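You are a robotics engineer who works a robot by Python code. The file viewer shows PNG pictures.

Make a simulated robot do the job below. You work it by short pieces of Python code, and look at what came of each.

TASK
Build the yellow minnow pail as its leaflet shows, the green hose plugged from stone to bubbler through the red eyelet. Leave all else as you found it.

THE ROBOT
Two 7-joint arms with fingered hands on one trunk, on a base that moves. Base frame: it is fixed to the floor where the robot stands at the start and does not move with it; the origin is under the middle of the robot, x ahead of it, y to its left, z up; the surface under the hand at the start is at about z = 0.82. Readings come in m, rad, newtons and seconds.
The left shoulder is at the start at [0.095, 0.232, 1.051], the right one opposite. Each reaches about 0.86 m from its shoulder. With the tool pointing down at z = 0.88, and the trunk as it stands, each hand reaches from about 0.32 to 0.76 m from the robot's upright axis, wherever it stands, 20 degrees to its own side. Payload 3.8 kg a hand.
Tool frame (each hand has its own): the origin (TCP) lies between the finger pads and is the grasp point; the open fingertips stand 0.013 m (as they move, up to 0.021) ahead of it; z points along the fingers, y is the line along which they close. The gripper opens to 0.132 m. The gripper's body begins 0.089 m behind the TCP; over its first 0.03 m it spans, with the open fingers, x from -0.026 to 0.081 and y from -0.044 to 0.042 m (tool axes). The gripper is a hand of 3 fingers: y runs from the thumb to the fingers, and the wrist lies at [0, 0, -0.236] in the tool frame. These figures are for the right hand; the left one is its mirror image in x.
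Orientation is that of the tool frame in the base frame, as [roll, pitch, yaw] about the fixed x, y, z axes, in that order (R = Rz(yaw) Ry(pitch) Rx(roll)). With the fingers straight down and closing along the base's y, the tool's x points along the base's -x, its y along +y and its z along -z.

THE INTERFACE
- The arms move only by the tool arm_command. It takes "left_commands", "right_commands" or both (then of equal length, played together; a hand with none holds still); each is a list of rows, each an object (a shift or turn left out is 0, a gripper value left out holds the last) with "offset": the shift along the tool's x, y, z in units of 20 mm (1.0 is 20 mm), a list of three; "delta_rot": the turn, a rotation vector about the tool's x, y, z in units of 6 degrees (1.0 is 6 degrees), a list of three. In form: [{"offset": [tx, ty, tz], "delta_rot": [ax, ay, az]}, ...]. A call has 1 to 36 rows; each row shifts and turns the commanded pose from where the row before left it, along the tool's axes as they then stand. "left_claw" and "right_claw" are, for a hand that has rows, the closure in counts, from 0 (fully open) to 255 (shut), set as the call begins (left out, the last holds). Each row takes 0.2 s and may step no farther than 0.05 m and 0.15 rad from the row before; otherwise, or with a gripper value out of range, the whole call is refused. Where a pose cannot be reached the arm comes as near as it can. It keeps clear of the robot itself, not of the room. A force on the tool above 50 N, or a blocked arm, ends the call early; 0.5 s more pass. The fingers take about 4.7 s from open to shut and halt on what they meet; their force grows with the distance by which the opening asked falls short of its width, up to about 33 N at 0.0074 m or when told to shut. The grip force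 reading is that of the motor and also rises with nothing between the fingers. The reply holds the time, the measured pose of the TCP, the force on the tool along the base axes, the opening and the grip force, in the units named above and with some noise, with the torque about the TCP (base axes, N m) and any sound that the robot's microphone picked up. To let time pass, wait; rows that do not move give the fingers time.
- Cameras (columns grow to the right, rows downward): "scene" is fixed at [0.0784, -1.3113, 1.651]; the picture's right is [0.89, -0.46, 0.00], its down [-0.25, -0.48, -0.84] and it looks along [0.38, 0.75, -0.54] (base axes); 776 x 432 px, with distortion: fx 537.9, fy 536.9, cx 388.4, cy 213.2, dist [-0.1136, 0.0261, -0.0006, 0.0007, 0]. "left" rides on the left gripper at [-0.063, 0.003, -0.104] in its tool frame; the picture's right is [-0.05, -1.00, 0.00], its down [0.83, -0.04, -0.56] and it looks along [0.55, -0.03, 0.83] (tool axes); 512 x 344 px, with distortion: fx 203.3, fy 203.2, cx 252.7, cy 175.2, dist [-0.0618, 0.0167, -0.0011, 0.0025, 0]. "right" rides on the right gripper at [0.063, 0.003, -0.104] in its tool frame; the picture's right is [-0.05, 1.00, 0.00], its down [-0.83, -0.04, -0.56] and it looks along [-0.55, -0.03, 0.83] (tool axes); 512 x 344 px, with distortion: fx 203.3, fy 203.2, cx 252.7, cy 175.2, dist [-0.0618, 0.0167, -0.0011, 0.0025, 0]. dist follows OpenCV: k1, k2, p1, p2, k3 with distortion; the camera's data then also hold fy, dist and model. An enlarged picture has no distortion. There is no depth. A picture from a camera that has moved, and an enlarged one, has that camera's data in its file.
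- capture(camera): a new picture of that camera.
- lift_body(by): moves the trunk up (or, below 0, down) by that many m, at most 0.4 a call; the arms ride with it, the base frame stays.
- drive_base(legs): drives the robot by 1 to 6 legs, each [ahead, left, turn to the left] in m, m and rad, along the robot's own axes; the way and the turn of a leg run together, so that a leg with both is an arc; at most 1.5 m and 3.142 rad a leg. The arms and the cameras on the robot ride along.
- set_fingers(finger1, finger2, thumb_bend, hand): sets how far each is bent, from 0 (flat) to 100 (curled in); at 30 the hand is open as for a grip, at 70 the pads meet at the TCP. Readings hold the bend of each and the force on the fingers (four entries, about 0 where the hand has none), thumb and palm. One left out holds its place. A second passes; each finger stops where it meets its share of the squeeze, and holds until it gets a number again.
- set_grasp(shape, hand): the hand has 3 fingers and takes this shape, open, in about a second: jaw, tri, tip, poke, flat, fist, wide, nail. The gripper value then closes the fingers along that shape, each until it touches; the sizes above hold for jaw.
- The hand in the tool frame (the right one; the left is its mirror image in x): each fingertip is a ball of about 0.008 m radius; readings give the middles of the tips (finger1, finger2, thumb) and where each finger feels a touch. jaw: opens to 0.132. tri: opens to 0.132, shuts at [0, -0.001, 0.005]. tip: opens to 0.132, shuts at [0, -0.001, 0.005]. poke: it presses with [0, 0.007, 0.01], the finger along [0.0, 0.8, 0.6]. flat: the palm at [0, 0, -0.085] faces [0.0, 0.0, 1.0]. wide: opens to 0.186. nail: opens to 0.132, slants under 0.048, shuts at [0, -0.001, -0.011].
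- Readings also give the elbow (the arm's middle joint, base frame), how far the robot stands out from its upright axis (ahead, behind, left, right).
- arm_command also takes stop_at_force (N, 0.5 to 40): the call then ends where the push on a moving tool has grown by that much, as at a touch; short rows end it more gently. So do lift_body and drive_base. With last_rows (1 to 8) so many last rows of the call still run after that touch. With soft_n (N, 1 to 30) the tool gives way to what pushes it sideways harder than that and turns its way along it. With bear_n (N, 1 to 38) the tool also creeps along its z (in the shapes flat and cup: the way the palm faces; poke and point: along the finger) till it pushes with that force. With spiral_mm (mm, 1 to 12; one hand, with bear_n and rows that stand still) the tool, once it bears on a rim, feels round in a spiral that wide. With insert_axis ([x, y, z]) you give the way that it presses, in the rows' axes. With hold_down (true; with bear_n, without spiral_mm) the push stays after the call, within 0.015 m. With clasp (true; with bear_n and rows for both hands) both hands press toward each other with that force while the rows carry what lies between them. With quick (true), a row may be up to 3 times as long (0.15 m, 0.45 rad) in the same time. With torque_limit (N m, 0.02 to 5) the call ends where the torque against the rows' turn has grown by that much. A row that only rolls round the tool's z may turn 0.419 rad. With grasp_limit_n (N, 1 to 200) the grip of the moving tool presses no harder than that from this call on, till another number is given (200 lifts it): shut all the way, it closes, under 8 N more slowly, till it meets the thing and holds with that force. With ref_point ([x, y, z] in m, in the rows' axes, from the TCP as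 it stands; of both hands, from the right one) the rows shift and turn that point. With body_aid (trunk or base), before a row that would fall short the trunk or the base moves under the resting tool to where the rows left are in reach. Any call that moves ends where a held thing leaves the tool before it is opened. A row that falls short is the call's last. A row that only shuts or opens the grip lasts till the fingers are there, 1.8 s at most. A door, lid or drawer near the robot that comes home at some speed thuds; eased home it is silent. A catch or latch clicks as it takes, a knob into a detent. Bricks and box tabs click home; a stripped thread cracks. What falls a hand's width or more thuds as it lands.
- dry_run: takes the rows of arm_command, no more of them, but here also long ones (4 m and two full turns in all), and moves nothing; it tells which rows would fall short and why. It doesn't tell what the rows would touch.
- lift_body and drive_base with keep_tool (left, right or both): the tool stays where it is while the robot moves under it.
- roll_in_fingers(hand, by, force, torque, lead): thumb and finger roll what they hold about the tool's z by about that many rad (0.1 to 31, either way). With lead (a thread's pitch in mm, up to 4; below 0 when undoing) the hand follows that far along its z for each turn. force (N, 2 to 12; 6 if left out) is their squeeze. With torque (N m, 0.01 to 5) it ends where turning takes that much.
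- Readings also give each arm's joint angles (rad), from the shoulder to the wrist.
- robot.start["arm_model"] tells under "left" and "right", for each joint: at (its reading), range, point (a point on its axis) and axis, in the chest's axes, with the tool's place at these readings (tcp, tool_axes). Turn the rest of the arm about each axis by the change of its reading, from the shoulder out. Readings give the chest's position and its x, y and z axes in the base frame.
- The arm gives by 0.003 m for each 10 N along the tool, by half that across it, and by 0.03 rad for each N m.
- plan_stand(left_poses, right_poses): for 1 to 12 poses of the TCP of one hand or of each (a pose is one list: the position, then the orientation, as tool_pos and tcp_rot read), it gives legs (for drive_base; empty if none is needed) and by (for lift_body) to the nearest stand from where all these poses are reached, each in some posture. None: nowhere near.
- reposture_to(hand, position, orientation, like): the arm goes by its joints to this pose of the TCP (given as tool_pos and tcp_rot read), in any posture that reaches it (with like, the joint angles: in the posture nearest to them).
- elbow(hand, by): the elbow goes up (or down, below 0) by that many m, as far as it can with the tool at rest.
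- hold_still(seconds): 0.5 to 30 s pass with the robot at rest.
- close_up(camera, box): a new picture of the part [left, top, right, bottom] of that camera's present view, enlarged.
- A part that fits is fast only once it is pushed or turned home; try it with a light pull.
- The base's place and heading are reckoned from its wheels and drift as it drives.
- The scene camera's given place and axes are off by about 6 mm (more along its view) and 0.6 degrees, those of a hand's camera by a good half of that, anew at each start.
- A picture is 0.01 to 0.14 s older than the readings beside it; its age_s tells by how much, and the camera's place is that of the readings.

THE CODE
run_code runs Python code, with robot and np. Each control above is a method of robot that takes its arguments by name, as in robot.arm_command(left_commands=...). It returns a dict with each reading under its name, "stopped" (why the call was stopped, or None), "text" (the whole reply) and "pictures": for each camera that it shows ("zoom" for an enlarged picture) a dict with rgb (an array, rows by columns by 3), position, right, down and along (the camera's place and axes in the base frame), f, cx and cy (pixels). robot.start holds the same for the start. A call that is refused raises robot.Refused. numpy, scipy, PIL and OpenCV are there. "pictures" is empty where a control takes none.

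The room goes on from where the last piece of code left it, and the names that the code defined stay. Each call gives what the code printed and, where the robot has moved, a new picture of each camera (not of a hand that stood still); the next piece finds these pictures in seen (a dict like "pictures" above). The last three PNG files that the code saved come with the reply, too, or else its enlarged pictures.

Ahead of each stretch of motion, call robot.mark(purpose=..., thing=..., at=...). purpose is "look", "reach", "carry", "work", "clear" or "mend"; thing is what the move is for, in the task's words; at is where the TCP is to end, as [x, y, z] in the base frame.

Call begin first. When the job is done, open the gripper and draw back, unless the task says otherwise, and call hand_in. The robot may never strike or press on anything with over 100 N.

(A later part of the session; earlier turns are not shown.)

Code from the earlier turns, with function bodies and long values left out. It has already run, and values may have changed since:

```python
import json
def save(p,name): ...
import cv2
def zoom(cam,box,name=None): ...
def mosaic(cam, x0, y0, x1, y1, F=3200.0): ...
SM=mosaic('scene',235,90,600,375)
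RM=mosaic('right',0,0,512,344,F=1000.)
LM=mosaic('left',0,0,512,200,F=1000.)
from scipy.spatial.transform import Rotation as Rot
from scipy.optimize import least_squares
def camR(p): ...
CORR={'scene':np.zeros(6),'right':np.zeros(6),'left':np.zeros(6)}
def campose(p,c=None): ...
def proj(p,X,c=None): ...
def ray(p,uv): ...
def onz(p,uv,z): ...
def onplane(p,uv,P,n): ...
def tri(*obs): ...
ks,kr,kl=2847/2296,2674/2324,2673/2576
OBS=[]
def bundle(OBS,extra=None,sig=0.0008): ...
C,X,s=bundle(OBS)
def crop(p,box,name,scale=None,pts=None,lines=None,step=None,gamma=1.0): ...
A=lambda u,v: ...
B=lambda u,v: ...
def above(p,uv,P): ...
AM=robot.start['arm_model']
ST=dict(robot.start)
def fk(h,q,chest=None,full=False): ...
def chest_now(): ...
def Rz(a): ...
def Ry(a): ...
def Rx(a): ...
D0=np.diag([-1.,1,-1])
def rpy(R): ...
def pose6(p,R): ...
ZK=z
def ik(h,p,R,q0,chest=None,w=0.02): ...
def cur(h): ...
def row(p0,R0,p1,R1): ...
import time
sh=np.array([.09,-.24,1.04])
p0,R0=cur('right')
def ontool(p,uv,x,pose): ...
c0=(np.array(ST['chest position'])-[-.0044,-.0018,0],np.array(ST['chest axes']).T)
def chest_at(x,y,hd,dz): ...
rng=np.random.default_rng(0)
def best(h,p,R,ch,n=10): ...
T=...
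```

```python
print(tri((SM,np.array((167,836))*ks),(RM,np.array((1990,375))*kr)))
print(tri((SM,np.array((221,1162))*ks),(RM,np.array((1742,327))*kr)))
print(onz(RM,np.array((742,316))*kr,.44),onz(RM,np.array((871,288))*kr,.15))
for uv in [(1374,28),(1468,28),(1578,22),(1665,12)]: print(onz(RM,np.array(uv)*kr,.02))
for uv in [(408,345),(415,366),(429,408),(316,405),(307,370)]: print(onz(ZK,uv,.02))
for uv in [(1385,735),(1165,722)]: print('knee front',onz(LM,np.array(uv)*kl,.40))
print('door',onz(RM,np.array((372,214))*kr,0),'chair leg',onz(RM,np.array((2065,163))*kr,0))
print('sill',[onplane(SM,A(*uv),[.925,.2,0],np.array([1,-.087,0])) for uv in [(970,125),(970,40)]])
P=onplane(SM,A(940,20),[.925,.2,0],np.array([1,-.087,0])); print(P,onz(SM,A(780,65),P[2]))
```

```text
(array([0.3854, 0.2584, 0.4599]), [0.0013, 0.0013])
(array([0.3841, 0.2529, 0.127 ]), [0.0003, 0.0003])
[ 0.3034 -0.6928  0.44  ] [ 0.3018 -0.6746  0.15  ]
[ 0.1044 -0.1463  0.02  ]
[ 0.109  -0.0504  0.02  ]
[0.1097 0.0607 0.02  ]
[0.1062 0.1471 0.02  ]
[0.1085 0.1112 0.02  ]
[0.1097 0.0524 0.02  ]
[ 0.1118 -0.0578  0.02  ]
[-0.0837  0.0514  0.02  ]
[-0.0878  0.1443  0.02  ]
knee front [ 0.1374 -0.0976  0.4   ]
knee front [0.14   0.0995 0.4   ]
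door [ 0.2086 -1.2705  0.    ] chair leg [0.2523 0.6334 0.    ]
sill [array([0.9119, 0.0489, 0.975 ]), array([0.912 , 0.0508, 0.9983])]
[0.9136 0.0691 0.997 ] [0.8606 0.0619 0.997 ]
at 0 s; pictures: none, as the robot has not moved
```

```python
from scipy.spatial.transform import Slerp
from scipy.ndimage import gaussian_filter1d
WR=np.eye(3); WT=np.zeros(3)   # world = WR@odom+WT
def cur(h): return WR@np.array(ST[h+'_tool_pos'])+WT,WR@Rot.from_euler('xyz',ST[h+'_tcp_rot']).as_matrix()
def chest_now(): return WR@np.array(ST['chest position'])+WT,WR@np.array(ST['chest axes']).T
def campose(p,c=None):
    if c is None: c=CORR[p['cam']]
    R=camR(p); o=np.array(p['position'],float)
    if p['cam']!='scene':
        wr,wt=p.get('W',(WR,WT)); R=wr@R; o=wr@o+wt
    return o+R@c[:3], R@Rot.from_rotvec(c[3:]).as_matrix()
RM['W']=LM['W']=(np.eye(3),np.zeros(3))
_z=zoom
def zoom(cam,box,name=None):
    p=robot.close_up(camera=cam,box=[int(round(v)) for v in box])['pictures']['zoom']; p['cam']=cam
    if name: save(p,name)
    return p
def upd(r):
    for k,v in r.items():
        if k!='pictures': ST[k]=v
    return r
def mark(purpose,thing,at): robot.mark(purpose=purpose,thing=thing,at=[round(float(v),4) for v in WR.T@(np.array(at,float)-WT)])
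def path(start,wps,v=0.035,w=0.13,n=None,blend=0.6,ease=True):
    P=[np.array(start[0],float)];Rs=[start[1]]
    for p,R in wps: P.append(np.array(p,float)); Rs.append(Rs[-1] if R is None else R)
    s=[0]
    for i in range(1,len(P)): s.append(s[-1]+max(np.linalg.norm(P[i]-P[i-1])/v,Rot.from_matrix(Rs[i-1].T@Rs[i]).magnitude()/w,1e-4))
    s=np.array(s); N=600; u=np.linspace(0,s[-1],N)
    PP=np.stack([np.interp(u,s,np.array(P)[:,k]) for k in range(3)],1); Q=Slerp(s,Rot.from_matrix(np.array(Rs)))(np.clip(u,0,s[-1])).as_quat()
    for i in range(1,N):
        if Q[i]@Q[i-1]<0: Q[i]*=-1
    Z=np.c_[PP,Q]
    if blend and len(P)>2:
        Zp=np.r_[2*Z[0]-Z[:0:-1],Z,2*Z[-1]-Z[-2::-1]]; Z=gaussian_filter1d(Zp,min(blend/s[-1]*N,N/6),axis=0)[N-1:2*N-1]
    if n is None: n=int(np.ceil(s[-1]+(1.5 if ease and s[-1]>1.5 else 0)))
    wt=np.ones(n)
    if ease and n>=4: wt[0]=wt[-1]=.45; wt[1]=wt[-2]=.8
    t=np.r_[0,np.cumsum(wt)]/wt.sum()*(N-1)
    Zs=np.stack([np.interp(t,np.arange(N),Z[:,k]) for k in range(7)],1)
    return [(z[:3],Rot.from_quat(z[3:]).as_matrix()) for z in Zs]
def torows(ps): return [row(*a,*b) for a,b in zip(ps[:-1],ps[1:])]
def rep(h):
    p,R=cur(h)
    print(h,'t',ST['time'],'p',p,'x',R[:,0].round(3),'z',R[:,2].round(3),'F',ST[h+'_wrist_force'],'T',ST[h+'_wrist_torque'],'gap',ST[h+'_finger_gap'],'gf',ST[h+'_finger_force'],'ff',ST[h+'_finger forces'],'\n   q',ST[h+'_joint angles'],'bend',ST[h+'_bend'],'tips',np.array(ST[h+'_fingertips']).tolist())
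    if ST.get('stopped'): print('STOPPED:',ST['stopped'])
    known=('time','left_','right_','trunk travel','robot x','stands out','chest ')
    for l in ST['text'].split('\n'):
        if l.strip() and (not l.startswith(known) or 'touch' in l): print('  >',l[:400])
def dry(h,wps,**k):
    rows=torows(path(cur(h),wps,**k)); print(len(rows),'rows:',robot.dry_run(**{h+'_commands':rows})['text'].split('\n')[0])
def go(h,wps,claw=None,v=0.035,w=0.13,n=None,blend=0.6,ease=True,still=0,quiet=False,check=True,**kw):
    rows=torows(path(cur(h),wps,v,w,n,blend,ease))+[dict(offset=[0,0,0])]*still
    if check and len(rows)<=36:
        tx=robot.dry_run(**{h+'_commands':rows})['text'].split('\n')[0]
        if 'fall short' in tx: raise RuntimeError(tx)
    if claw is not None: kw[h+'_claw']=int(claw)
    for i in range(0,len(rows),36):
        r=upd(robot.arm_command(**{h+'_commands':rows[i:i+36]},**kw))
        if r['stopped']: break
    if not quiet or r['stopped']: rep(h)
    return r
def rel(h,d,**k): return go(h,[(cur(h)[0]+np.array(d,float),None)],**k)
def tips(h):
    p,R=cur(h); return np.array(ST[h+'_fingertips'])@R.T+p
def cl(gap): return int(round(255*(1-gap/0.132)))
FC=np.array([.5935,.1165,.847])
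Rf=Rz(11.5)@D0
tgt=FC+Rf@[.006,0,0]+[0,0,.085]
mark('reach','floor foam',FC)
r=go('left',[(tgt,Rf)],claw=cl(.039),n=15)
print(r['text'])
```

```text
left t 3.5 p [0.5876 0.1165 0.9325] x [-0.98  -0.198  0.004] z [-0.003 -0.003 -1.   ] F [0.3, -0.9, 0.0] T [0.01, 0.01, -0.03] gap 0.04 gf 0.0 ff [0.0, 0.0, 0.0, 0.0, 0.0, 0.1] 
   q [2.258, 0.923, -1.393, 1.347, -1.319, 1.672, -0.438] bend [58.0, 58.0, 57.0] tips [[-0.0123, 0.0273, 0.0047], [0.0117, 0.0265, 0.0052], [-0.0005, -0.0284, 0.0034]]
  > left joints allow a turn about the tool's z of: [2.443, -3.491]
time: 3.5
left_tool_pos: [0.5876, 0.1165, 0.9325]
left_tcp_rot: [-3.139, -0.004, -2.942]
left_wrist_force: [0.3, -0.9, 0.0]
left_wrist_torque: [0.01, 0.01, -0.03]
left_finger_gap: 0.04
left_finger_force: 0.0
left_shape: jaw
left_bend: [58.0, 58.0, 57.0]
left_finger forces: [0.0, 0.0, 0.0, 0.0, 0.0, 0.1]
left_fingertips: [[-0.0123, 0.0273, 0.0047], [0.0117, 0.0265, 0.0052], [-0.0005, -0.0284, 0.0034]]
left_joint angles: [2.258, 0.923, -1.393, 1.347, -1.319, 1.672, -0.438]
left_elbow: [0.39, 0.3376, 1.1324]
right_tool_pos: [0.3217, -0.3733, 1.0895]
right_tcp_rot: [-3.142, -0.002, -3.141]
right_wrist_force: [0.3, -0.7, -0.3]
right_wrist_torque: [-0.04, 0.0, 0.02]
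right_finger_gap: 0.1318
right_finger_force: 0.0
right_shape: jaw
right_bend: [30.0, 30.0, 30.0]
right_finger forces: [0.0, 0.0, 0.0, 0.0, 0.0, 0.1]
right_fingertips: [[0.012, 0.0741, 0.0052], [-0.0117, 0.0743, 0.0048], [0.0001, -0.0746, 0.0046]]
right_joint angles: [1.227, 2.265, -0.12, 1.934, 2.367, -1.888, -1.009]
right_elbow: [0.079, -0.5043, 1.2135]
left joints allow a turn about the tool's z of: [2.443, -3.491]
trunk travel left (down, up): [-0.337, 0.144]
robot x, y, heading: [-0.0044, -0.0018, -0.002]
stands out: [0.676, 0.28, 0.406, 0.584]
chest position: [0.0484, 0.0002, 1.0376]
chest axes: [[0.8653, 0.0, -0.5012], [0.0, 1.0, 0.0], [0.5012, 0.0, 0.8653]]
at 4 s; pictures: scene, left
```

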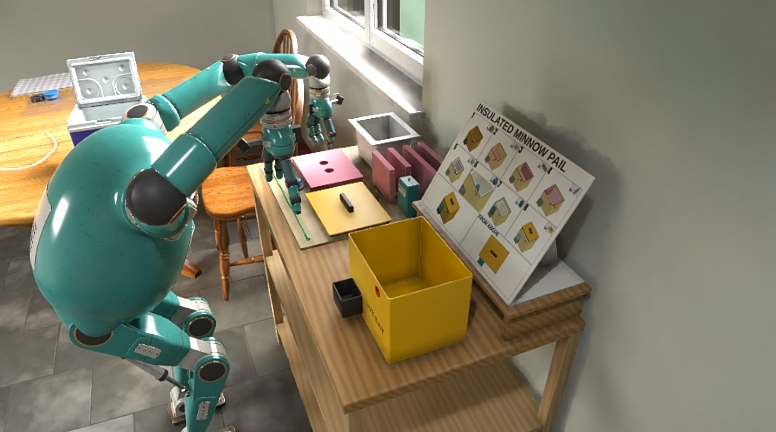

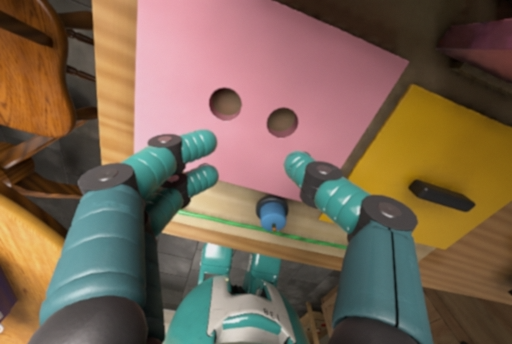

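```python
def shot(cam,box=None,F=700.):
    if box is None: box=[0,0,512,344]
    p=mosaic(cam,*box,F=F); p['cam']=cam; p['W']=(WR.copy(),WT.copy()); return p
L2=zoom('left',[100,0,430,240],'a.png'); L2['W']=(WR,WT)
print(L2['rgb'].shape,L2['f'])
L2=shot('left',[110,0,400,200],F=800.)
print(L2['rgb'].shape)
crop(L2,[0,0,1400,1050],'a.png',scale=1,pts=[[.5935,.1443,.847],[.5935,.089,.847],X['sn'],X['lFL'],X['fFR']])
S2=zoom('scene',[270,70,380,160]); crop(S2,[180,0,600,436],'b.png',scale=2,pts=tips('left'))
```

```text
(346, 512, 3) 277.4
(1045, 1558, 3)
a.png origin 0 0 scale 1
b.png origin 180 0 scale 2
at 4 s; pictures: a.png, b.png
```

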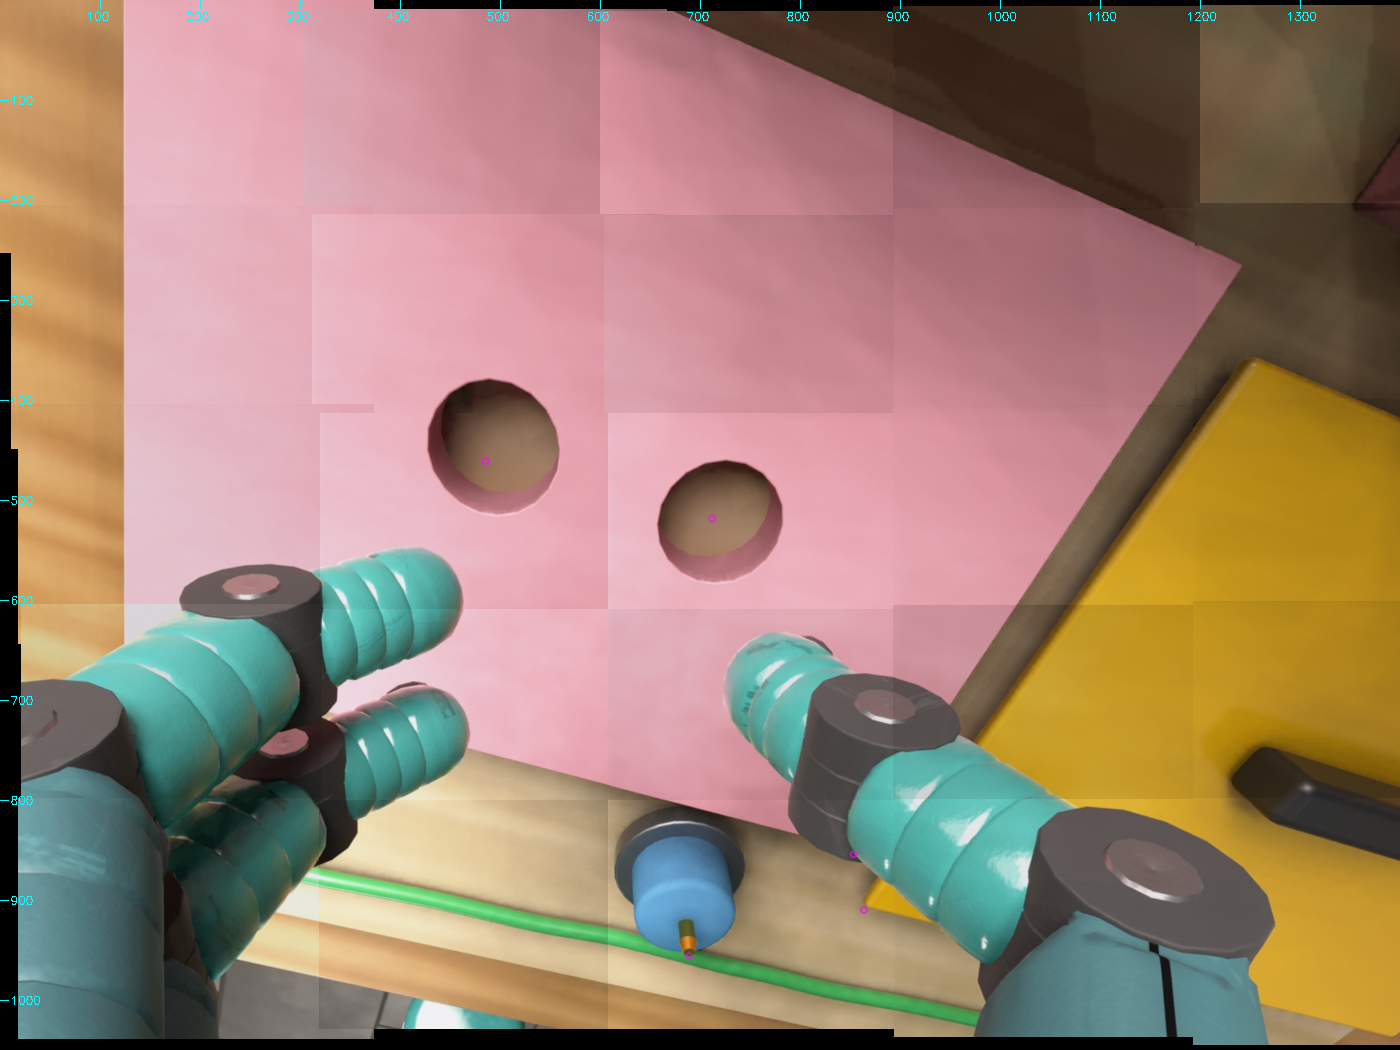

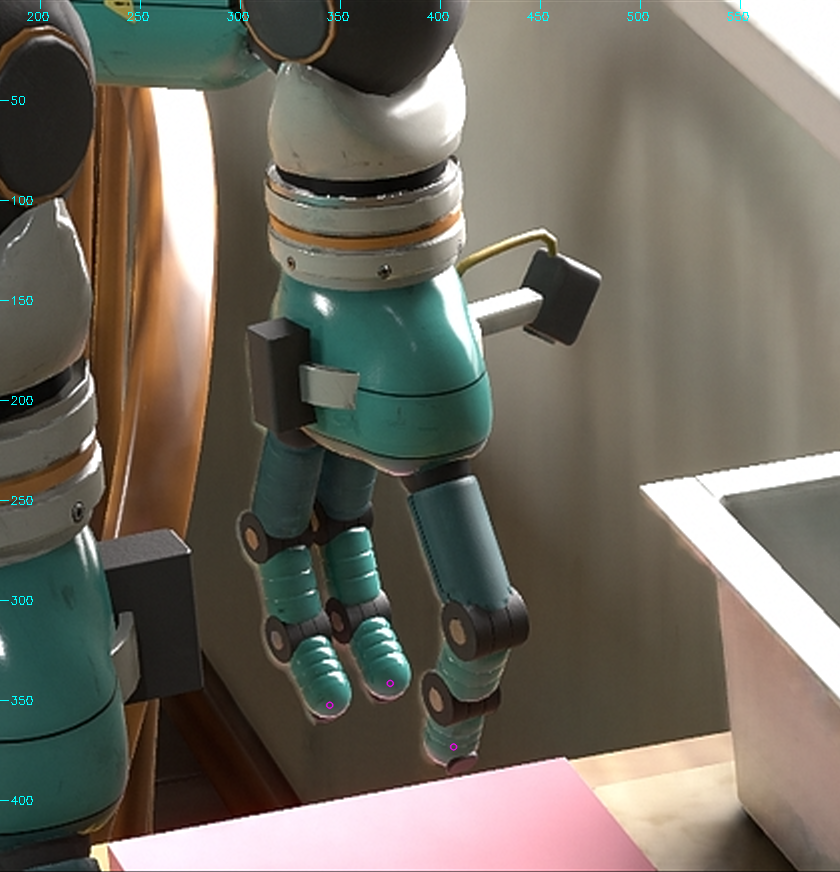

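```python
print(tri((L2,(494,447)),(SM,B(419,216))),tri((L2,(720,521)),(SM,B(485,307))))
print('fBR',tri((L2,(1242,266)),(SM,B(892,383))),'lBL',tri((L2,(1250,357)),(SM,B(872,441))))
OBS=[o for o in OBS if not(o[0] in('h1','h2') and o[1] is RM)]
OBS+=[('h1',L2,np.array((494,448.))),('h2',L2,np.array((720,522.))),('fBR',L2,np.array((1242,266.))),('lBL',L2,np.array((1250,357.))),('sn',L2,np.array((689,950.))),('lFL',L2,np.array((865,905.)))]
C,X,s=bundle(OBS,extra=lambda C,X:[(X[a][2]-X[b][2])/.0005 for a,b in [('h1','h2'),('h1','fBR'),('fFL','fFR'),('fFL','fBR'),('lFL','lFR'),('lFL','lBL'),('lBR','lFR'),('TFL','TFR'),('tFL','tFR'),('pFL','pFR'),('pFL','pBL')]]); print(C,s.cost); CORR.update(C)
for n in X: print(n,X[n])
def circ(p,uvs,z):
    P=np.array([onz(p,uv,z)[:2] for uv in uvs]); s=np.linalg.lstsq(np.c_[2*P,np.ones(len(P))],(P**2).sum(1),rcond=None)[0]; return s[:2],np.sqrt(s[2]+s[:2]@s[:2])
z=X['h1'][2]
print(circ(L2,[(428,440),(489,379),(560,451),(498,515)],z),circ(L2,[(658,524),(726,460),(783,515),(716,582)],z))
ps=cur('left')
for n,uv,x in [('f DIP',(250,586),-.0215),('f PIP',(10,724),-.0225),('t DIP',(885,706),-.0095),('t PIP',(1154,870),-.0115),('t PIP edge',(1275,922),-.011),('t DIP edge',(960,720),-.009)]:
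    print(n,ontool(L2,uv,x,ps))
for n,a,b in [('tPIP',(1154,870),(485,627)),('tDIP',(885,706),(460,697))]:
    print(n,ps[1].T@(tri((L2,a),(S2,(180+b[0]/2,b[1]/2)))[0]-ps[0]))
```

```text
(array([0.5962, 0.1434, 0.8484]), [0.0013, 0.0013]) (array([0.5926, 0.0876, 0.8484]), [0.0012, 0.0012])
fBR (array([0.6698, 0.002 , 0.8485]), [0.0008, 0.0008]) lBL (array([ 0.6559, -0.0151,  0.8435]), [0.0007, 0.0007])
{'scene': array([-0.0019,  0.0022, -0.0061, -0.004 ,  0.002 ,  0.0048]), 'right': array([ 0.0002,  0.0009, -0.0011,  0.0039, -0.0003, -0.0045]), 'left': array([-0.0007, -0.0007,  0.0004,  0.0039,  0.0015,  0.0038])} 11.093808771561879
TFL [0.3771 0.2939 0.8194]
TFR [ 0.2866 -0.722   0.8193]
bn [ 0.7084 -0.2134  0.9394]
eye [ 0.4092 -0.6228  0.975 ]
fBR [0.6712 0.0015 0.8466]
fFL [0.5186 0.2283 0.8465]
fFR [0.504  0.0123 0.8466]
h1 [0.5971 0.1439 0.8466]
h2 [0.5934 0.0878 0.8465]
hR [ 0.4101 -0.2153  0.8358]
kIL [ 0.4234 -0.4703  0.8899]
kIR [ 0.4164 -0.5348  0.8928]
kOL [ 0.3766 -0.4656  0.8905]
kOR [ 0.3708 -0.5308  0.8916]
lBL [ 0.6569 -0.0158  0.8415]
lBR [ 0.6407 -0.2457  0.8415]
lFL [ 0.4771 -0.005   0.8416]
lFR [ 0.4621 -0.2344  0.8416]
pBL [ 0.5982 -0.4657  0.9961]
pFL [ 0.4265 -0.4502  0.9959]
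pFR [ 0.4074 -0.6748  0.9957]
pbFR [ 0.4069 -0.6739  0.8225]
sn [0.4731 0.0594 0.8714]
tFL [0.4138 0.2437 0.8278]
tFR [ 0.3805 -0.2365  0.8278]
(array([0.597 , 0.1436]), np.float64(0.015168362469916622)) (array([0.5933, 0.0875]), np.float64(0.015113244362102679))
f DIP [-0.0215  0.0447 -0.0094]
f PIP [-0.0225  0.0534 -0.0433]
t DIP [-0.0095 -0.038  -0.0121]
t PIP [-0.0115 -0.0547 -0.0448]
t PIP edge [-0.011  -0.0629 -0.0508]
t DIP edge [-0.009  -0.0476 -0.0141]
tPIP [-0.0063 -0.054  -0.0435]
tDIP [-0.0062 -0.0358 -0.0126]
at 4 s; pictures: none, as the robot has not moved
```

```python
r=upd(robot.set_fingers(hand='left',finger1=61,finger2=100,thumb_bend=59)); rep('left')
S2=zoom('scene',[270,70,380,160]); crop(S2,[220,100,520,436],'b.png',scale=2,pts=tips('left'))
save(robot.capture(camera='left')['pictures']['left'],'a.png')
```

```text
left t 4.8 p [0.5878 0.1161 0.9326] x [-0.98  -0.2    0.002] z [-0.001 -0.003 -1.   ] F [-0.2, 0.0, -1.0] T [0.0, -0.03, 0.01] gap 0.036 gf 0.0 ff [0.0, 0.0, 0.1, 0.1, 0.0, 0.0] 
   q [2.258, 0.923, -1.393, 1.347, -1.319, 1.672, -0.438] bend [61.0, 93.0, 59.0] tips [[-0.0112, 0.0229, 0.0048], [0.0125, -0.0219, -0.0287], [0.0003, -0.0273, 0.0045]]
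b.png origin 220 100 scale 2
at 5 s; pictures: scene, left, b.png, a.png
```

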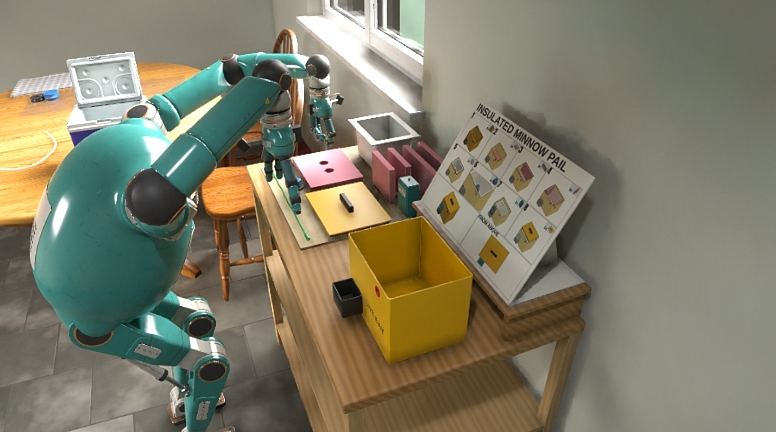

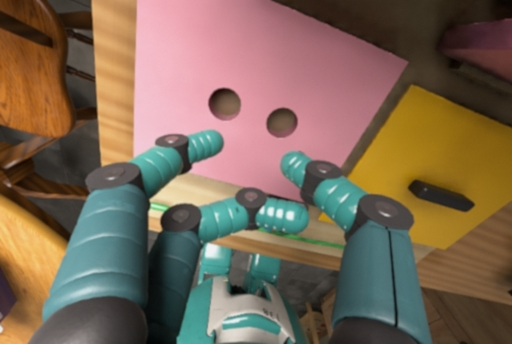

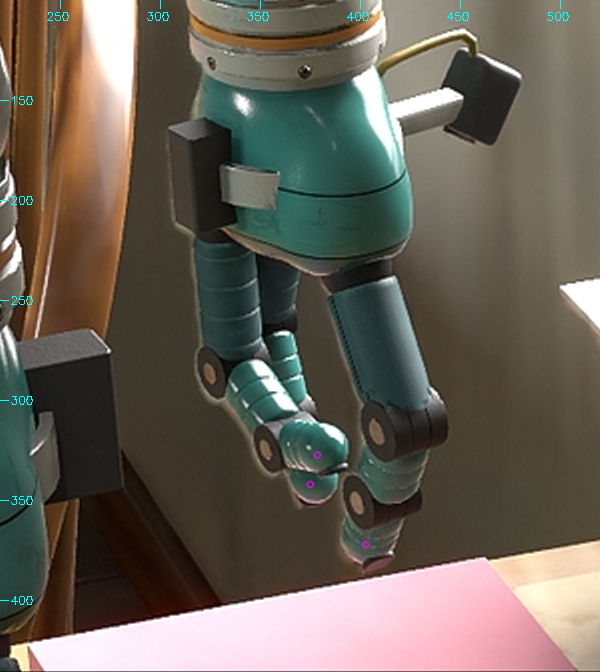

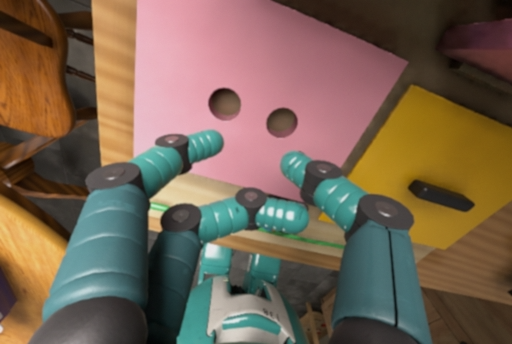

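```python
FC=np.array([.5952,.1157,.8466]); Rf=Rz(12.7)@D0
g=FC+Rf@[.006,0,0]
go('left',[(g+[0,0,.018],Rf)],v=.025)
r=go('left',[(g+[0,0,-.001],Rf)],v=.005,ease=False,stop_at_force=2.5)
print(tips('left'))
save(zoom('left',[150,80,380,235]),'a.png')
```

```text
left t 6.2 p [0.5906 0.1151 0.8641] x [-0.976 -0.216 -0.001] z [-0.     0.007 -1.   ] F [0.6, -0.6, 0.0] T [-0.02, -0.01, 0.01] gap 0.0304 gf 0.0 ff [0.1, 0.1, 0.0, 0.1, 0.0, 0.0] 
   q [2.168, 0.911, -1.452, 1.401, -1.377, 1.545, -0.394] bend [61.0, 100.0, 60.0] tips [[-0.0112, 0.0229, 0.0048], [0.0117, -0.0226, -0.0433], [-0.0001, -0.0199, -0.0011]]
  > left joints allow a turn about the tool's z of: [2.618, -3.491]
left t 7.5 p [0.5891 0.1156 0.845 ] x [-0.975 -0.223 -0.003] z [ 0.004 -0.005 -1.   ] F [1.1, -0.3, 0.3] T [0.0, -0.02, 0.01] gap 0.0291 gf 0.1 ff [0.1, 0.0, 0.0, 0.1, 0.1, 0.0] 
   q [2.136, 0.918, -1.457, 1.429, -1.395, 1.506, -0.374] bend [61.0, 100.0, 60.0] tips [[-0.0112, 0.0229, 0.0048], [0.0117, -0.0226, -0.0433], [-0.0003, -0.0187, -0.0027]]
  > left joints allow a turn about the tool's z of: [2.618, -3.665]
[[0.5949 0.1404 0.8401]
 [0.5825 0.0912 0.8884]
 [0.5935 0.0974 0.8478]]
at 8 s; pictures: scene, left, a.png
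```

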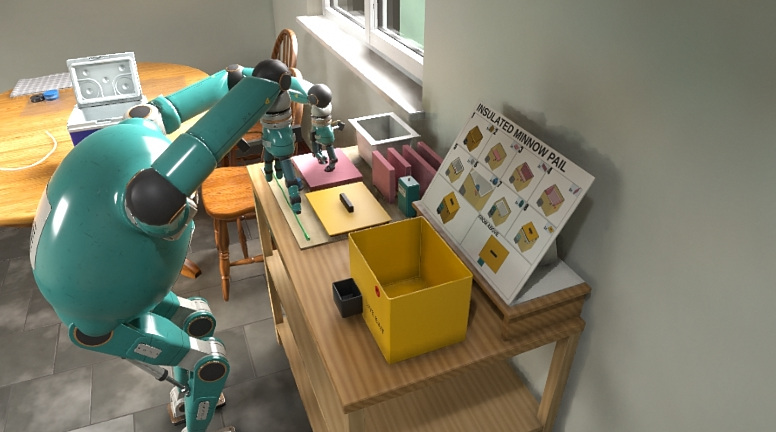

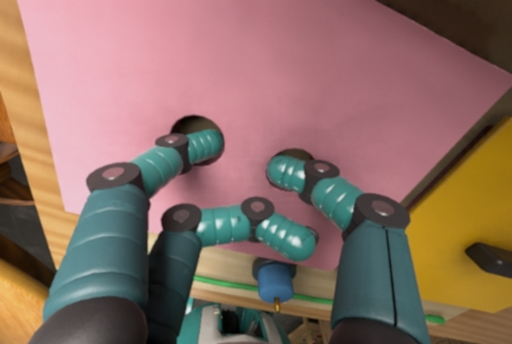

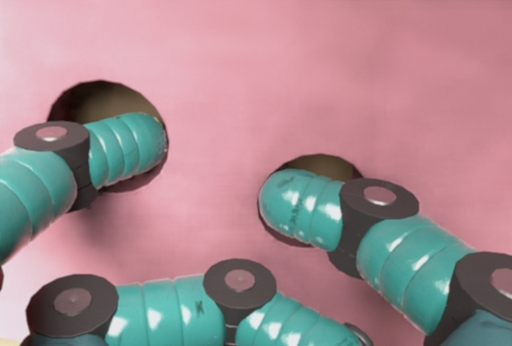

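```python
r=upd(robot.set_fingers(hand='left',finger2=88,thumb_bend=58)); rep('left'); print(tips('left'))
```

```text
left t 8.4 p [0.5894 0.1154 0.8449] x [-0.975 -0.223 -0.003] z [ 0.004 -0.005 -1.   ] F [0.4, 0.4, 0.3] T [-0.04, 0.04, 0.01] gap 0.0333 gf 0.0 ff [0.1, 0.1, 0.1, 0.2, 0.0, 0.0] 
   q [2.136, 0.916, -1.457, 1.428, -1.395, 1.506, -0.375] bend [61.0, 88.0, 44.0] tips [[-0.0112, 0.0229, 0.0048], [0.0125, -0.0171, -0.0215], [-0.0003, -0.0235, -0.0005]]
[[0.5952 0.1402 0.84  ]
 [0.5809 0.096  0.8665]
 [0.5949 0.0926 0.8455]]
at 8 s; pictures: scene, left
```

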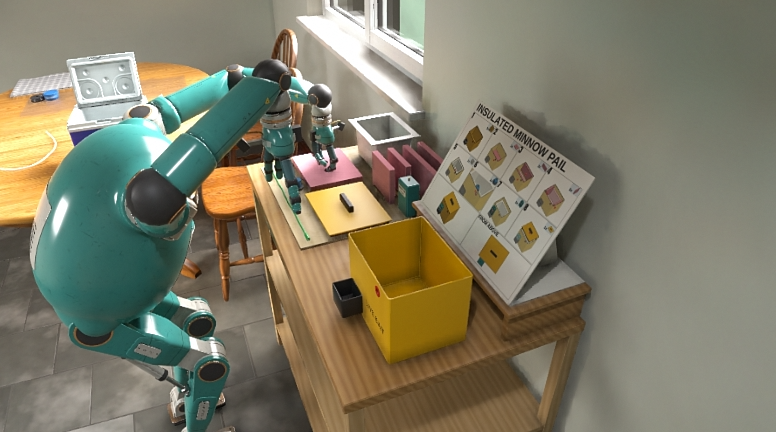

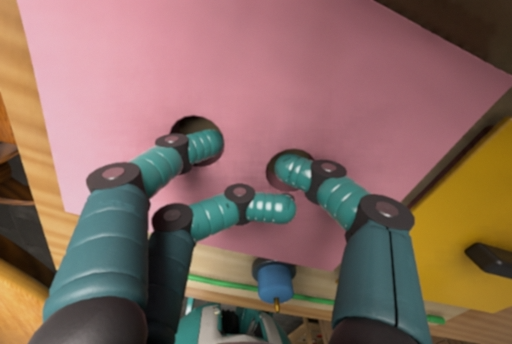

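```python
r=robot.capture(camera='left'); print([k for k in r if k!='pictures']); print(r['text'][:300])
r=upd(robot.hold_still(seconds=.5)); rep('left'); print(tips('left'))
```

```text
['stopped', 'text', 'taken']
taken
left t 9.0 p [0.5894 0.1154 0.845 ] x [-0.975 -0.222 -0.003] z [ 0.004 -0.005 -1.   ] F [-0.5, 0.3, 0.0] T [0.01, -0.02, 0.01] gap 0.0337 gf 0.0 ff [0.0, 0.0, 0.0, 0.0, 0.0, 0.0] 
   q [2.136, 0.916, -1.457, 1.428, -1.395, 1.506, -0.375] bend [61.0, 88.0, 44.0] tips [[-0.0112, 0.0229, 0.0048], [0.0125, -0.0171, -0.0215], [-0.0003, -0.0235, -0.0005]]
[[0.5953 0.1402 0.8401]
 [0.5809 0.0961 0.8666]
 [0.5949 0.0926 0.8456]]
at 9 s; pictures: scene
```

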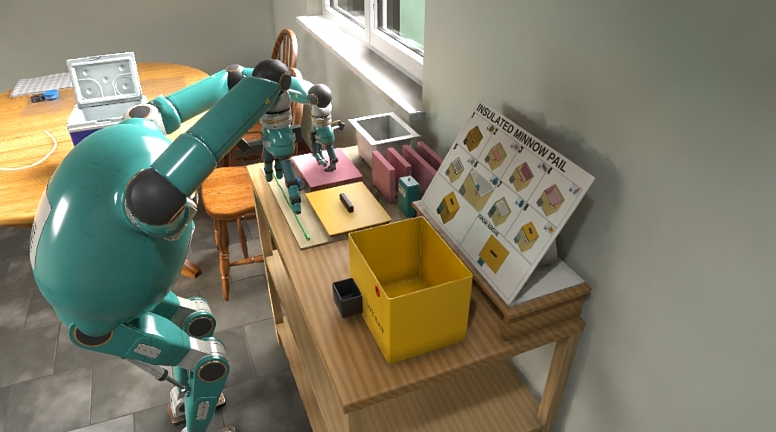

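```python
r=upd(robot.set_fingers(hand='left',thumb_bend=55)); rep('left'); print(tips('left'))
```

```text
left t 9.8 p [0.5894 0.1155 0.845 ] x [-0.975 -0.223 -0.003] z [ 0.004 -0.005 -1.   ] F [-0.2, 0.1, 0.2] T [0.0, 0.0, -0.01] gap 0.0355 gf 0.1 ff [0.0, 0.0, 0.0, 0.1, 0.0, 0.1] 
   q [2.136, 0.916, -1.457, 1.428, -1.395, 1.506, -0.375] bend [61.0, 88.0, 44.0] tips [[-0.0112, 0.0229, 0.0048], [0.0125, -0.0171, -0.0215], [-0.0003, -0.0267, -0.0006]]
[[0.5952 0.1403 0.8401]
 [0.5809 0.0961 0.8666]
 [0.5956 0.0895 0.8458]]
at 10 s; pictures: scene
```

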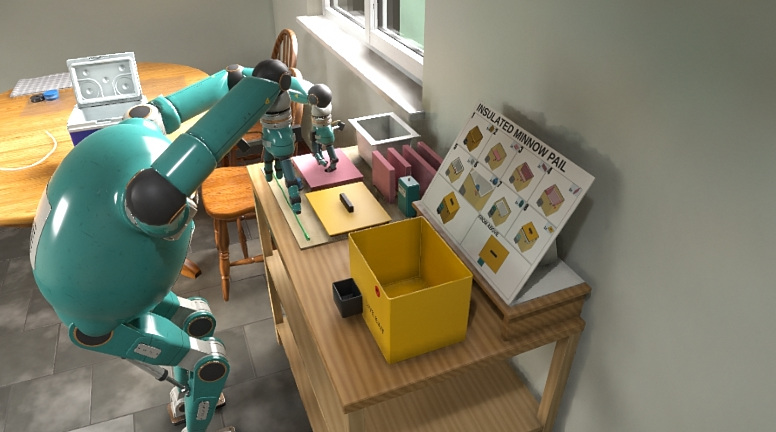

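```python
p,R=cur('left'); piv=tips('left')[0]
dR=Rot.from_rotvec(-R[:,0]*np.radians(7)).as_matrix()
r=go('left',[(piv+dR@(p-piv)+[0,0,.0008],dR@R)],n=4,ease=False,stop_at_force=2.5); print(tips('left'))
r=upd(robot.set_fingers(hand='left',finger1=69,thumb_bend=66)); rep('left'); print(tips('left'))
save(zoom('left',[150,80,380,235]),'a.png')
```

```text
left t 11.3 p [0.5895 0.1141 0.8444] x [-0.975 -0.222  0.001] z [-0.019  0.081 -0.997] F [-0.2, -0.5, -0.8] T [0.03, 0.03, -0.03] gap 0.0344 gf 0.1 ff [0.0, 0.0, 0.0, 0.0, 0.0, 0.0] 
   q [2.161, 0.857, -1.485, 1.37, -1.407, 1.574, -0.374] bend [61.0, 88.0, 54.0] tips [[-0.0112, 0.0229, 0.0048], [0.0125, -0.0171, -0.0215], [0.0003, -0.0237, -0.0042]]
STOPPED: stopped in row 4 (left hand): the force on the tool changed by as much as was asked; the commanded pose now lies on the row's line, as far along as the tool got
  > left joints allow a turn about the tool's z of: [2.618, -3.316]
  > stopped in row 4 (left hand): the force on the tool changed by as much as was asked; the commanded pose now lies on the row's line, as far along as the tool got
[[0.5953 0.1392 0.8415]
 [0.5815 0.093  0.8644]
 [0.5945 0.0907 0.8466]]
left t 12.5 p [0.5891 0.1128 0.8473] x [-0.975 -0.223 -0.003] z [-0.016  0.085 -0.996] F [-0.9, -1.1, 6.2] T [0.19, -0.02, -0.02] gap 0.0228 gf 11.6 ff [11.7, 0.0, 0.0, 0.1, 12.7, 0.0] 
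   q [2.168, 0.853, -1.485, 1.368, -1.408, 1.58, -0.372] bend [58.0, 88.0, 68.0] tips [[-0.0115, 0.0263, 0.0099], [0.0118, -0.0166, -0.0213], [-0.0005, -0.0085, 0.0006]]
  > left_touch: [[-0.0095, 0.0209, 0.0106], -, [-0.0022, -0.0031, 0.0022]]
[[0.5943 0.1417 0.8397]
 [0.5816 0.0922 0.867 ]
 [0.5915 0.1047 0.846 ]]
at 12 s; pictures: scene, left, a.png
```

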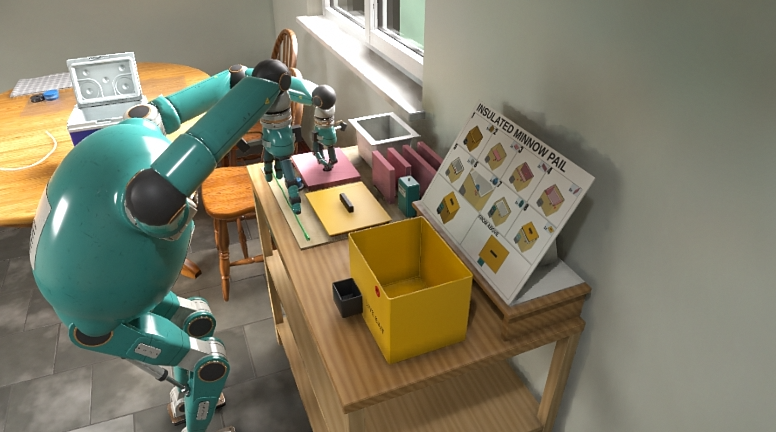

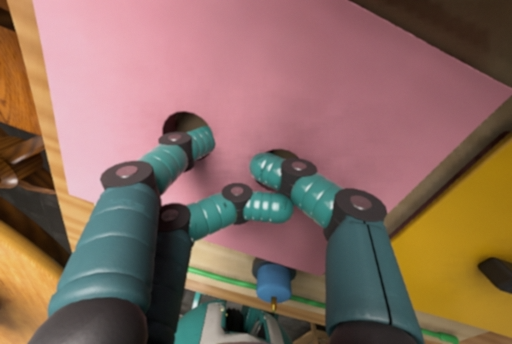

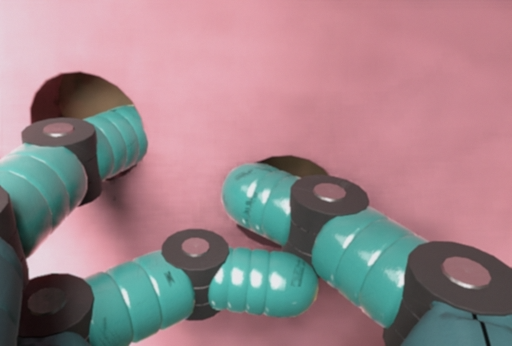

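```python
mark('mend','floor foam',FC+[0,.007,0])
r=upd(robot.set_fingers(hand='left',finger1=56,thumb_bend=58)); rep('left'); print(tips('left'))
```

```text
left t 13.7 p [0.588  0.1151 0.8442] x [-0.975 -0.223  0.   ] z [-0.019  0.083 -0.996] F [0.5, -0.3, 0.6] T [-0.02, 0.03, 0.0] gap 0.0451 gf 0.3 ff [0.8, 0.0, 0.0, 0.1, 0.0, 0.1] 
   q [2.161, 0.855, -1.487, 1.37, -1.41, 1.576, -0.372] bend [57.0, 88.0, 47.0] tips [[-0.0116, 0.0275, 0.01], [0.0125, -0.0167, -0.0225], [0.0004, -0.029, -0.0067]]
  > left_touch: [[-0.0105, 0.0302, 0.0166], -, -]
[[0.593  0.1452 0.8366]
 [0.5799 0.0942 0.8652]
 [0.5942 0.0863 0.8484]]
at 14 s; pictures: scene, left
```

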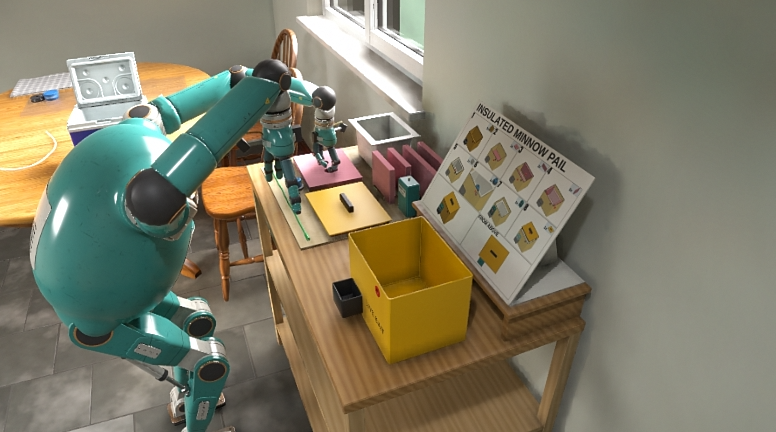

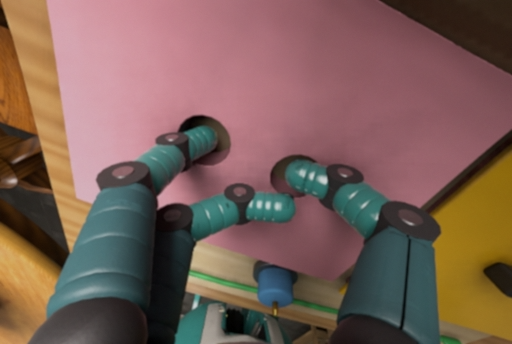

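```python
p,R=cur('left')
go('left',[(p+[0,0,.014],None),(g+[0,.003,.026],Rf)],n=4,quiet=True)
r=upd(robot.arm_command(left_commands=[dict(offset=[0,0,0])],left_claw=cl(.035))); rep('left')
L3=zoom('left',[150,60,350,195],'a.png'); L3['W']=(WR,WT)
crop(L3,[0,0,512,346],'a.png',scale=2,pts=[X['h1'],X['h2']])
```

```text
left t 16.9 p [0.5906 0.1172 0.8739] x [-0.975 -0.223  0.001] z [-0.002  0.005 -1.   ] F [-0.1, -0.3, 0.7] T [-0.01, -0.01, -0.02] gap 0.0335 gf 0.1 ff [0.0, 0.1, 0.0, 0.0, 0.1, 0.0] 
   q [2.175, 0.922, -1.436, 1.403, -1.372, 1.564, -0.393] bend [60.0, 60.0, 60.0] tips [[-0.0121, 0.025, 0.0052], [0.0122, 0.0253, 0.0068], [0.0007, -0.0254, 0.0041]]
  > left joints allow a turn about the tool's z of: [2.618, -3.491]
a.png origin 0 0 scale 2
at 17 s; pictures: scene, left, a.png
```

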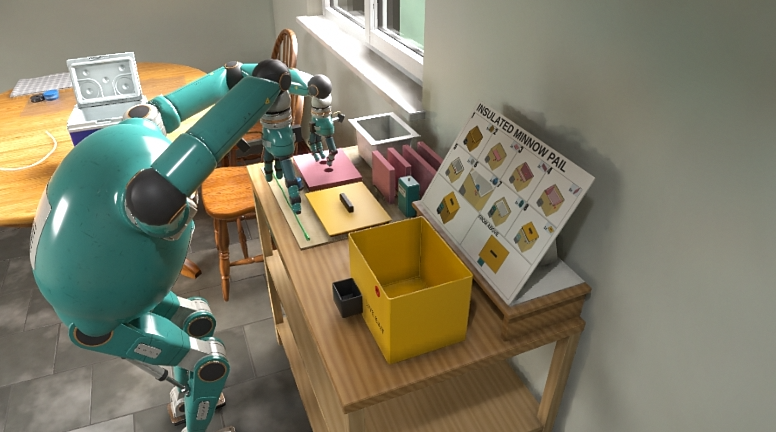

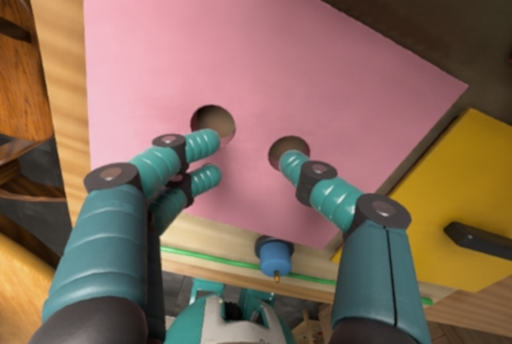

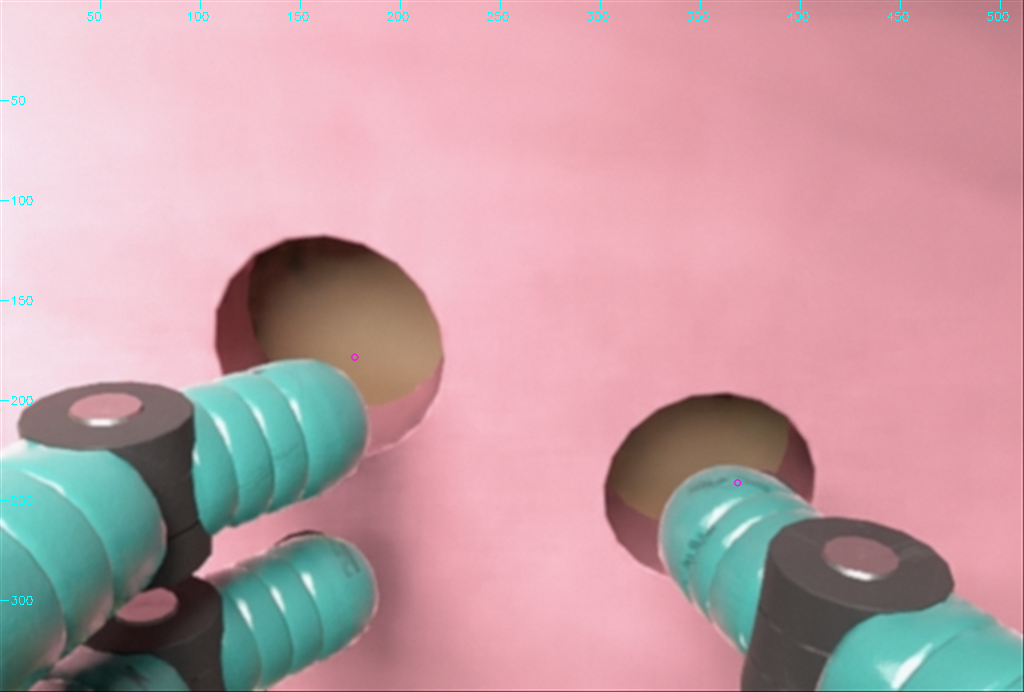

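```python
c1=circ(L3,np.array([(216,325),(320,235),(444,355),(400,441),(250,254),(402,272)])/2,.8466); c2=circ(L3,np.array([(604,495),(725,393),(815,472),(650,566),(645,418)])/2,.8466); print(c1,c2)
FC=np.r_[(c1[0]+c2[0])/2,.8466]; d=c1[0]-c2[0]; fy=-np.degrees(np.arctan2(d[0],d[1])); print(FC,fy)
r=upd(robot.set_fingers(hand='left',finger2=86)); rep('left')
Rf=Rz(fy+16.5)@D0
g=FC+Rf@[.006,-.001,0]
mark('reach','floor foam',g)
r=go('left',[(g+[0,0,.015],Rf),(g+[0,0,-.0008],Rf)],v=.005,ease=False,stop_at_force=3); print(tips('left'))
```

```text
(array([0.5967, 0.1472]), np.float64(0.015190287527051819)) (array([0.5911, 0.0912]), np.float64(0.015013823938438498))
[0.5939 0.1192 0.8466] -5.721439326469566
left t 18.0 p [0.5906 0.1172 0.8739] x [-0.975 -0.223  0.001] z [-0.002  0.005 -1.   ] F [-0.5, -0.3, -0.1] T [-0.02, -0.02, -0.01] gap 0.0382 gf 0.0 ff [0.1, 0.0, 0.0, 0.0, 0.0, 0.0] 
   q [2.175, 0.922, -1.436, 1.403, -1.372, 1.564, -0.393] bend [59.0, 85.0, 60.0] tips [[-0.012, 0.0259, 0.0049], [0.0118, -0.0156, -0.0172], [0.0001, -0.0262, 0.004]]
left t 19.6 p [0.5871 0.1152 0.8463] x [-0.984 -0.181 -0.001] z [ 0.002 -0.006 -1.   ] F [-0.5, -0.6, 0.3] T [-0.03, 0.05, -0.02] gap 0.0382 gf 0.3 ff [0.2, 0.1, 0.0, 0.0, 0.0, 0.0] 
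   q [2.126, 0.925, -1.442, 1.436, -1.403, 1.51, -0.417] bend [59.0, 86.0, 60.0] tips [[-0.012, 0.0259, 0.0049], [0.0121, -0.0144, -0.0183], [0.0001, -0.0262, 0.004]]
  > left joints allow a turn about the tool's z of: [2.443, -3.491]
[[0.5942 0.1428 0.8412]
 [0.5778 0.099  0.8647]
 [0.5917 0.0894 0.8425]]
at 20 s; pictures: scene, left
```

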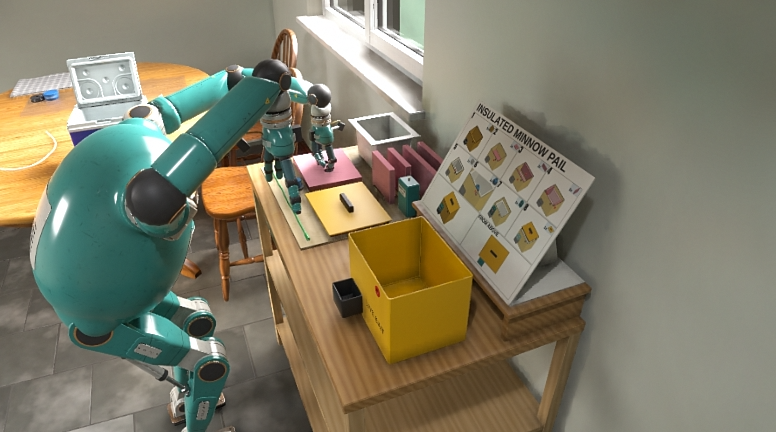

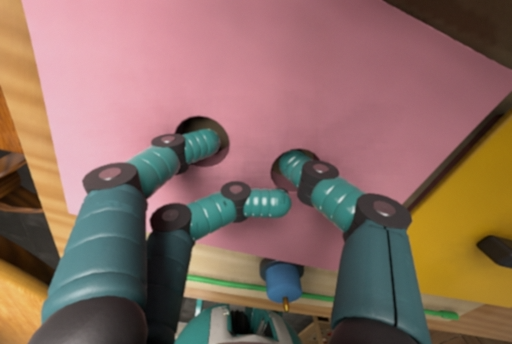

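```python
rel('left',[.0007,.001,-.0012],n=1,quiet=True,check=False)
r=upd(robot.set_fingers(hand='left',finger1=68,thumb_bend=69)); rep('left'); print(tips('left'))
save(zoom('left',[150,80,380,235]),'a.png')
import re
def getcmd(h,N=7):
    rs=np.random.default_rng(1); data=[]
    for i in range(N):
        o=rs.uniform(-1,1,3)*(0.02 if i<4 else 0.8); w=rs.uniform(-1,1,3)*(1.2 if i<4 and i>0 else 0)
        tx=robot.dry_run(**{h+'_commands':[dict(offset=(o/.02).tolist(),delta_rot=(np.degrees(w)/6).tolist())]})['text']
        l=[l for l in tx.split('\n') if 'fingertips at the last' in l][0]
        data.append((o,Rot.from_rotvec(w).as_matrix(),np.array(json.loads(l[l.find('[['):]))))
    p0=np.array(ST[h+'_tool_pos']);R0=Rot.from_euler('xyz',ST[h+'_tcp_rot']).as_matrix(); T0=np.array(ST[h+'_fingertips'])
    def res(x):
        R=Rot.from_rotvec(x[3:6]).as_matrix()@R0; T=T0+x[6:].reshape(3,3)
        return np.r_[np.concatenate([((T@w.T+o)@R.T+p0+x[:3]-Y).ravel() for o,w,Y in data]),x[6:]*.5]
    x=least_squares(res,np.zeros(15)).x
    return WR@(p0+x[:3])+WT,WR@Rot.from_rotvec(x[3:6]).as_matrix()@R0,x[:6]
t0=time.time(); print(getcmd('left'),time.time()-t0)
```

```text
left t 21.2 p [0.5896 0.1169 0.8467] x [-0.983 -0.184 -0.005] z [ 0.006 -0.003 -1.   ] F [0.8, -1.4, 3.2] T [0.24, -0.05, 0.02] gap 0.0222 gf 17.6 ff [17.6, 0.1, 0.1, 0.0, 17.6, 0.0] 
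   q [2.128, 0.923, -1.443, 1.433, -1.405, 1.513, -0.417] bend [59.0, 84.0, 70.0] tips [[-0.0112, 0.0243, 0.0089], [0.0114, -0.0115, -0.0159], [0.0005, -0.0104, 0.005]]
  > left_touch: [[-0.0093, 0.02, 0.0099], -, [-0.0008, -0.0057, 0.0036]]
[[0.5962 0.1428 0.8378]
 [0.5804 0.1035 0.8626]
 [0.591  0.1066 0.8417]]
(array([0.5885, 0.1168, 0.8441]), array([[-0.9828, -0.1845,  0.0019],
       [-0.1845,  0.9828, -0.0036],
       [-0.0012, -0.0039, -1.    ]]), array([-0.0011, -0.0001, -0.0026, -0.001 ,  0.0037,  0.0009])) 2.213063955307007
at 21 s; pictures: scene, left, a.png
```

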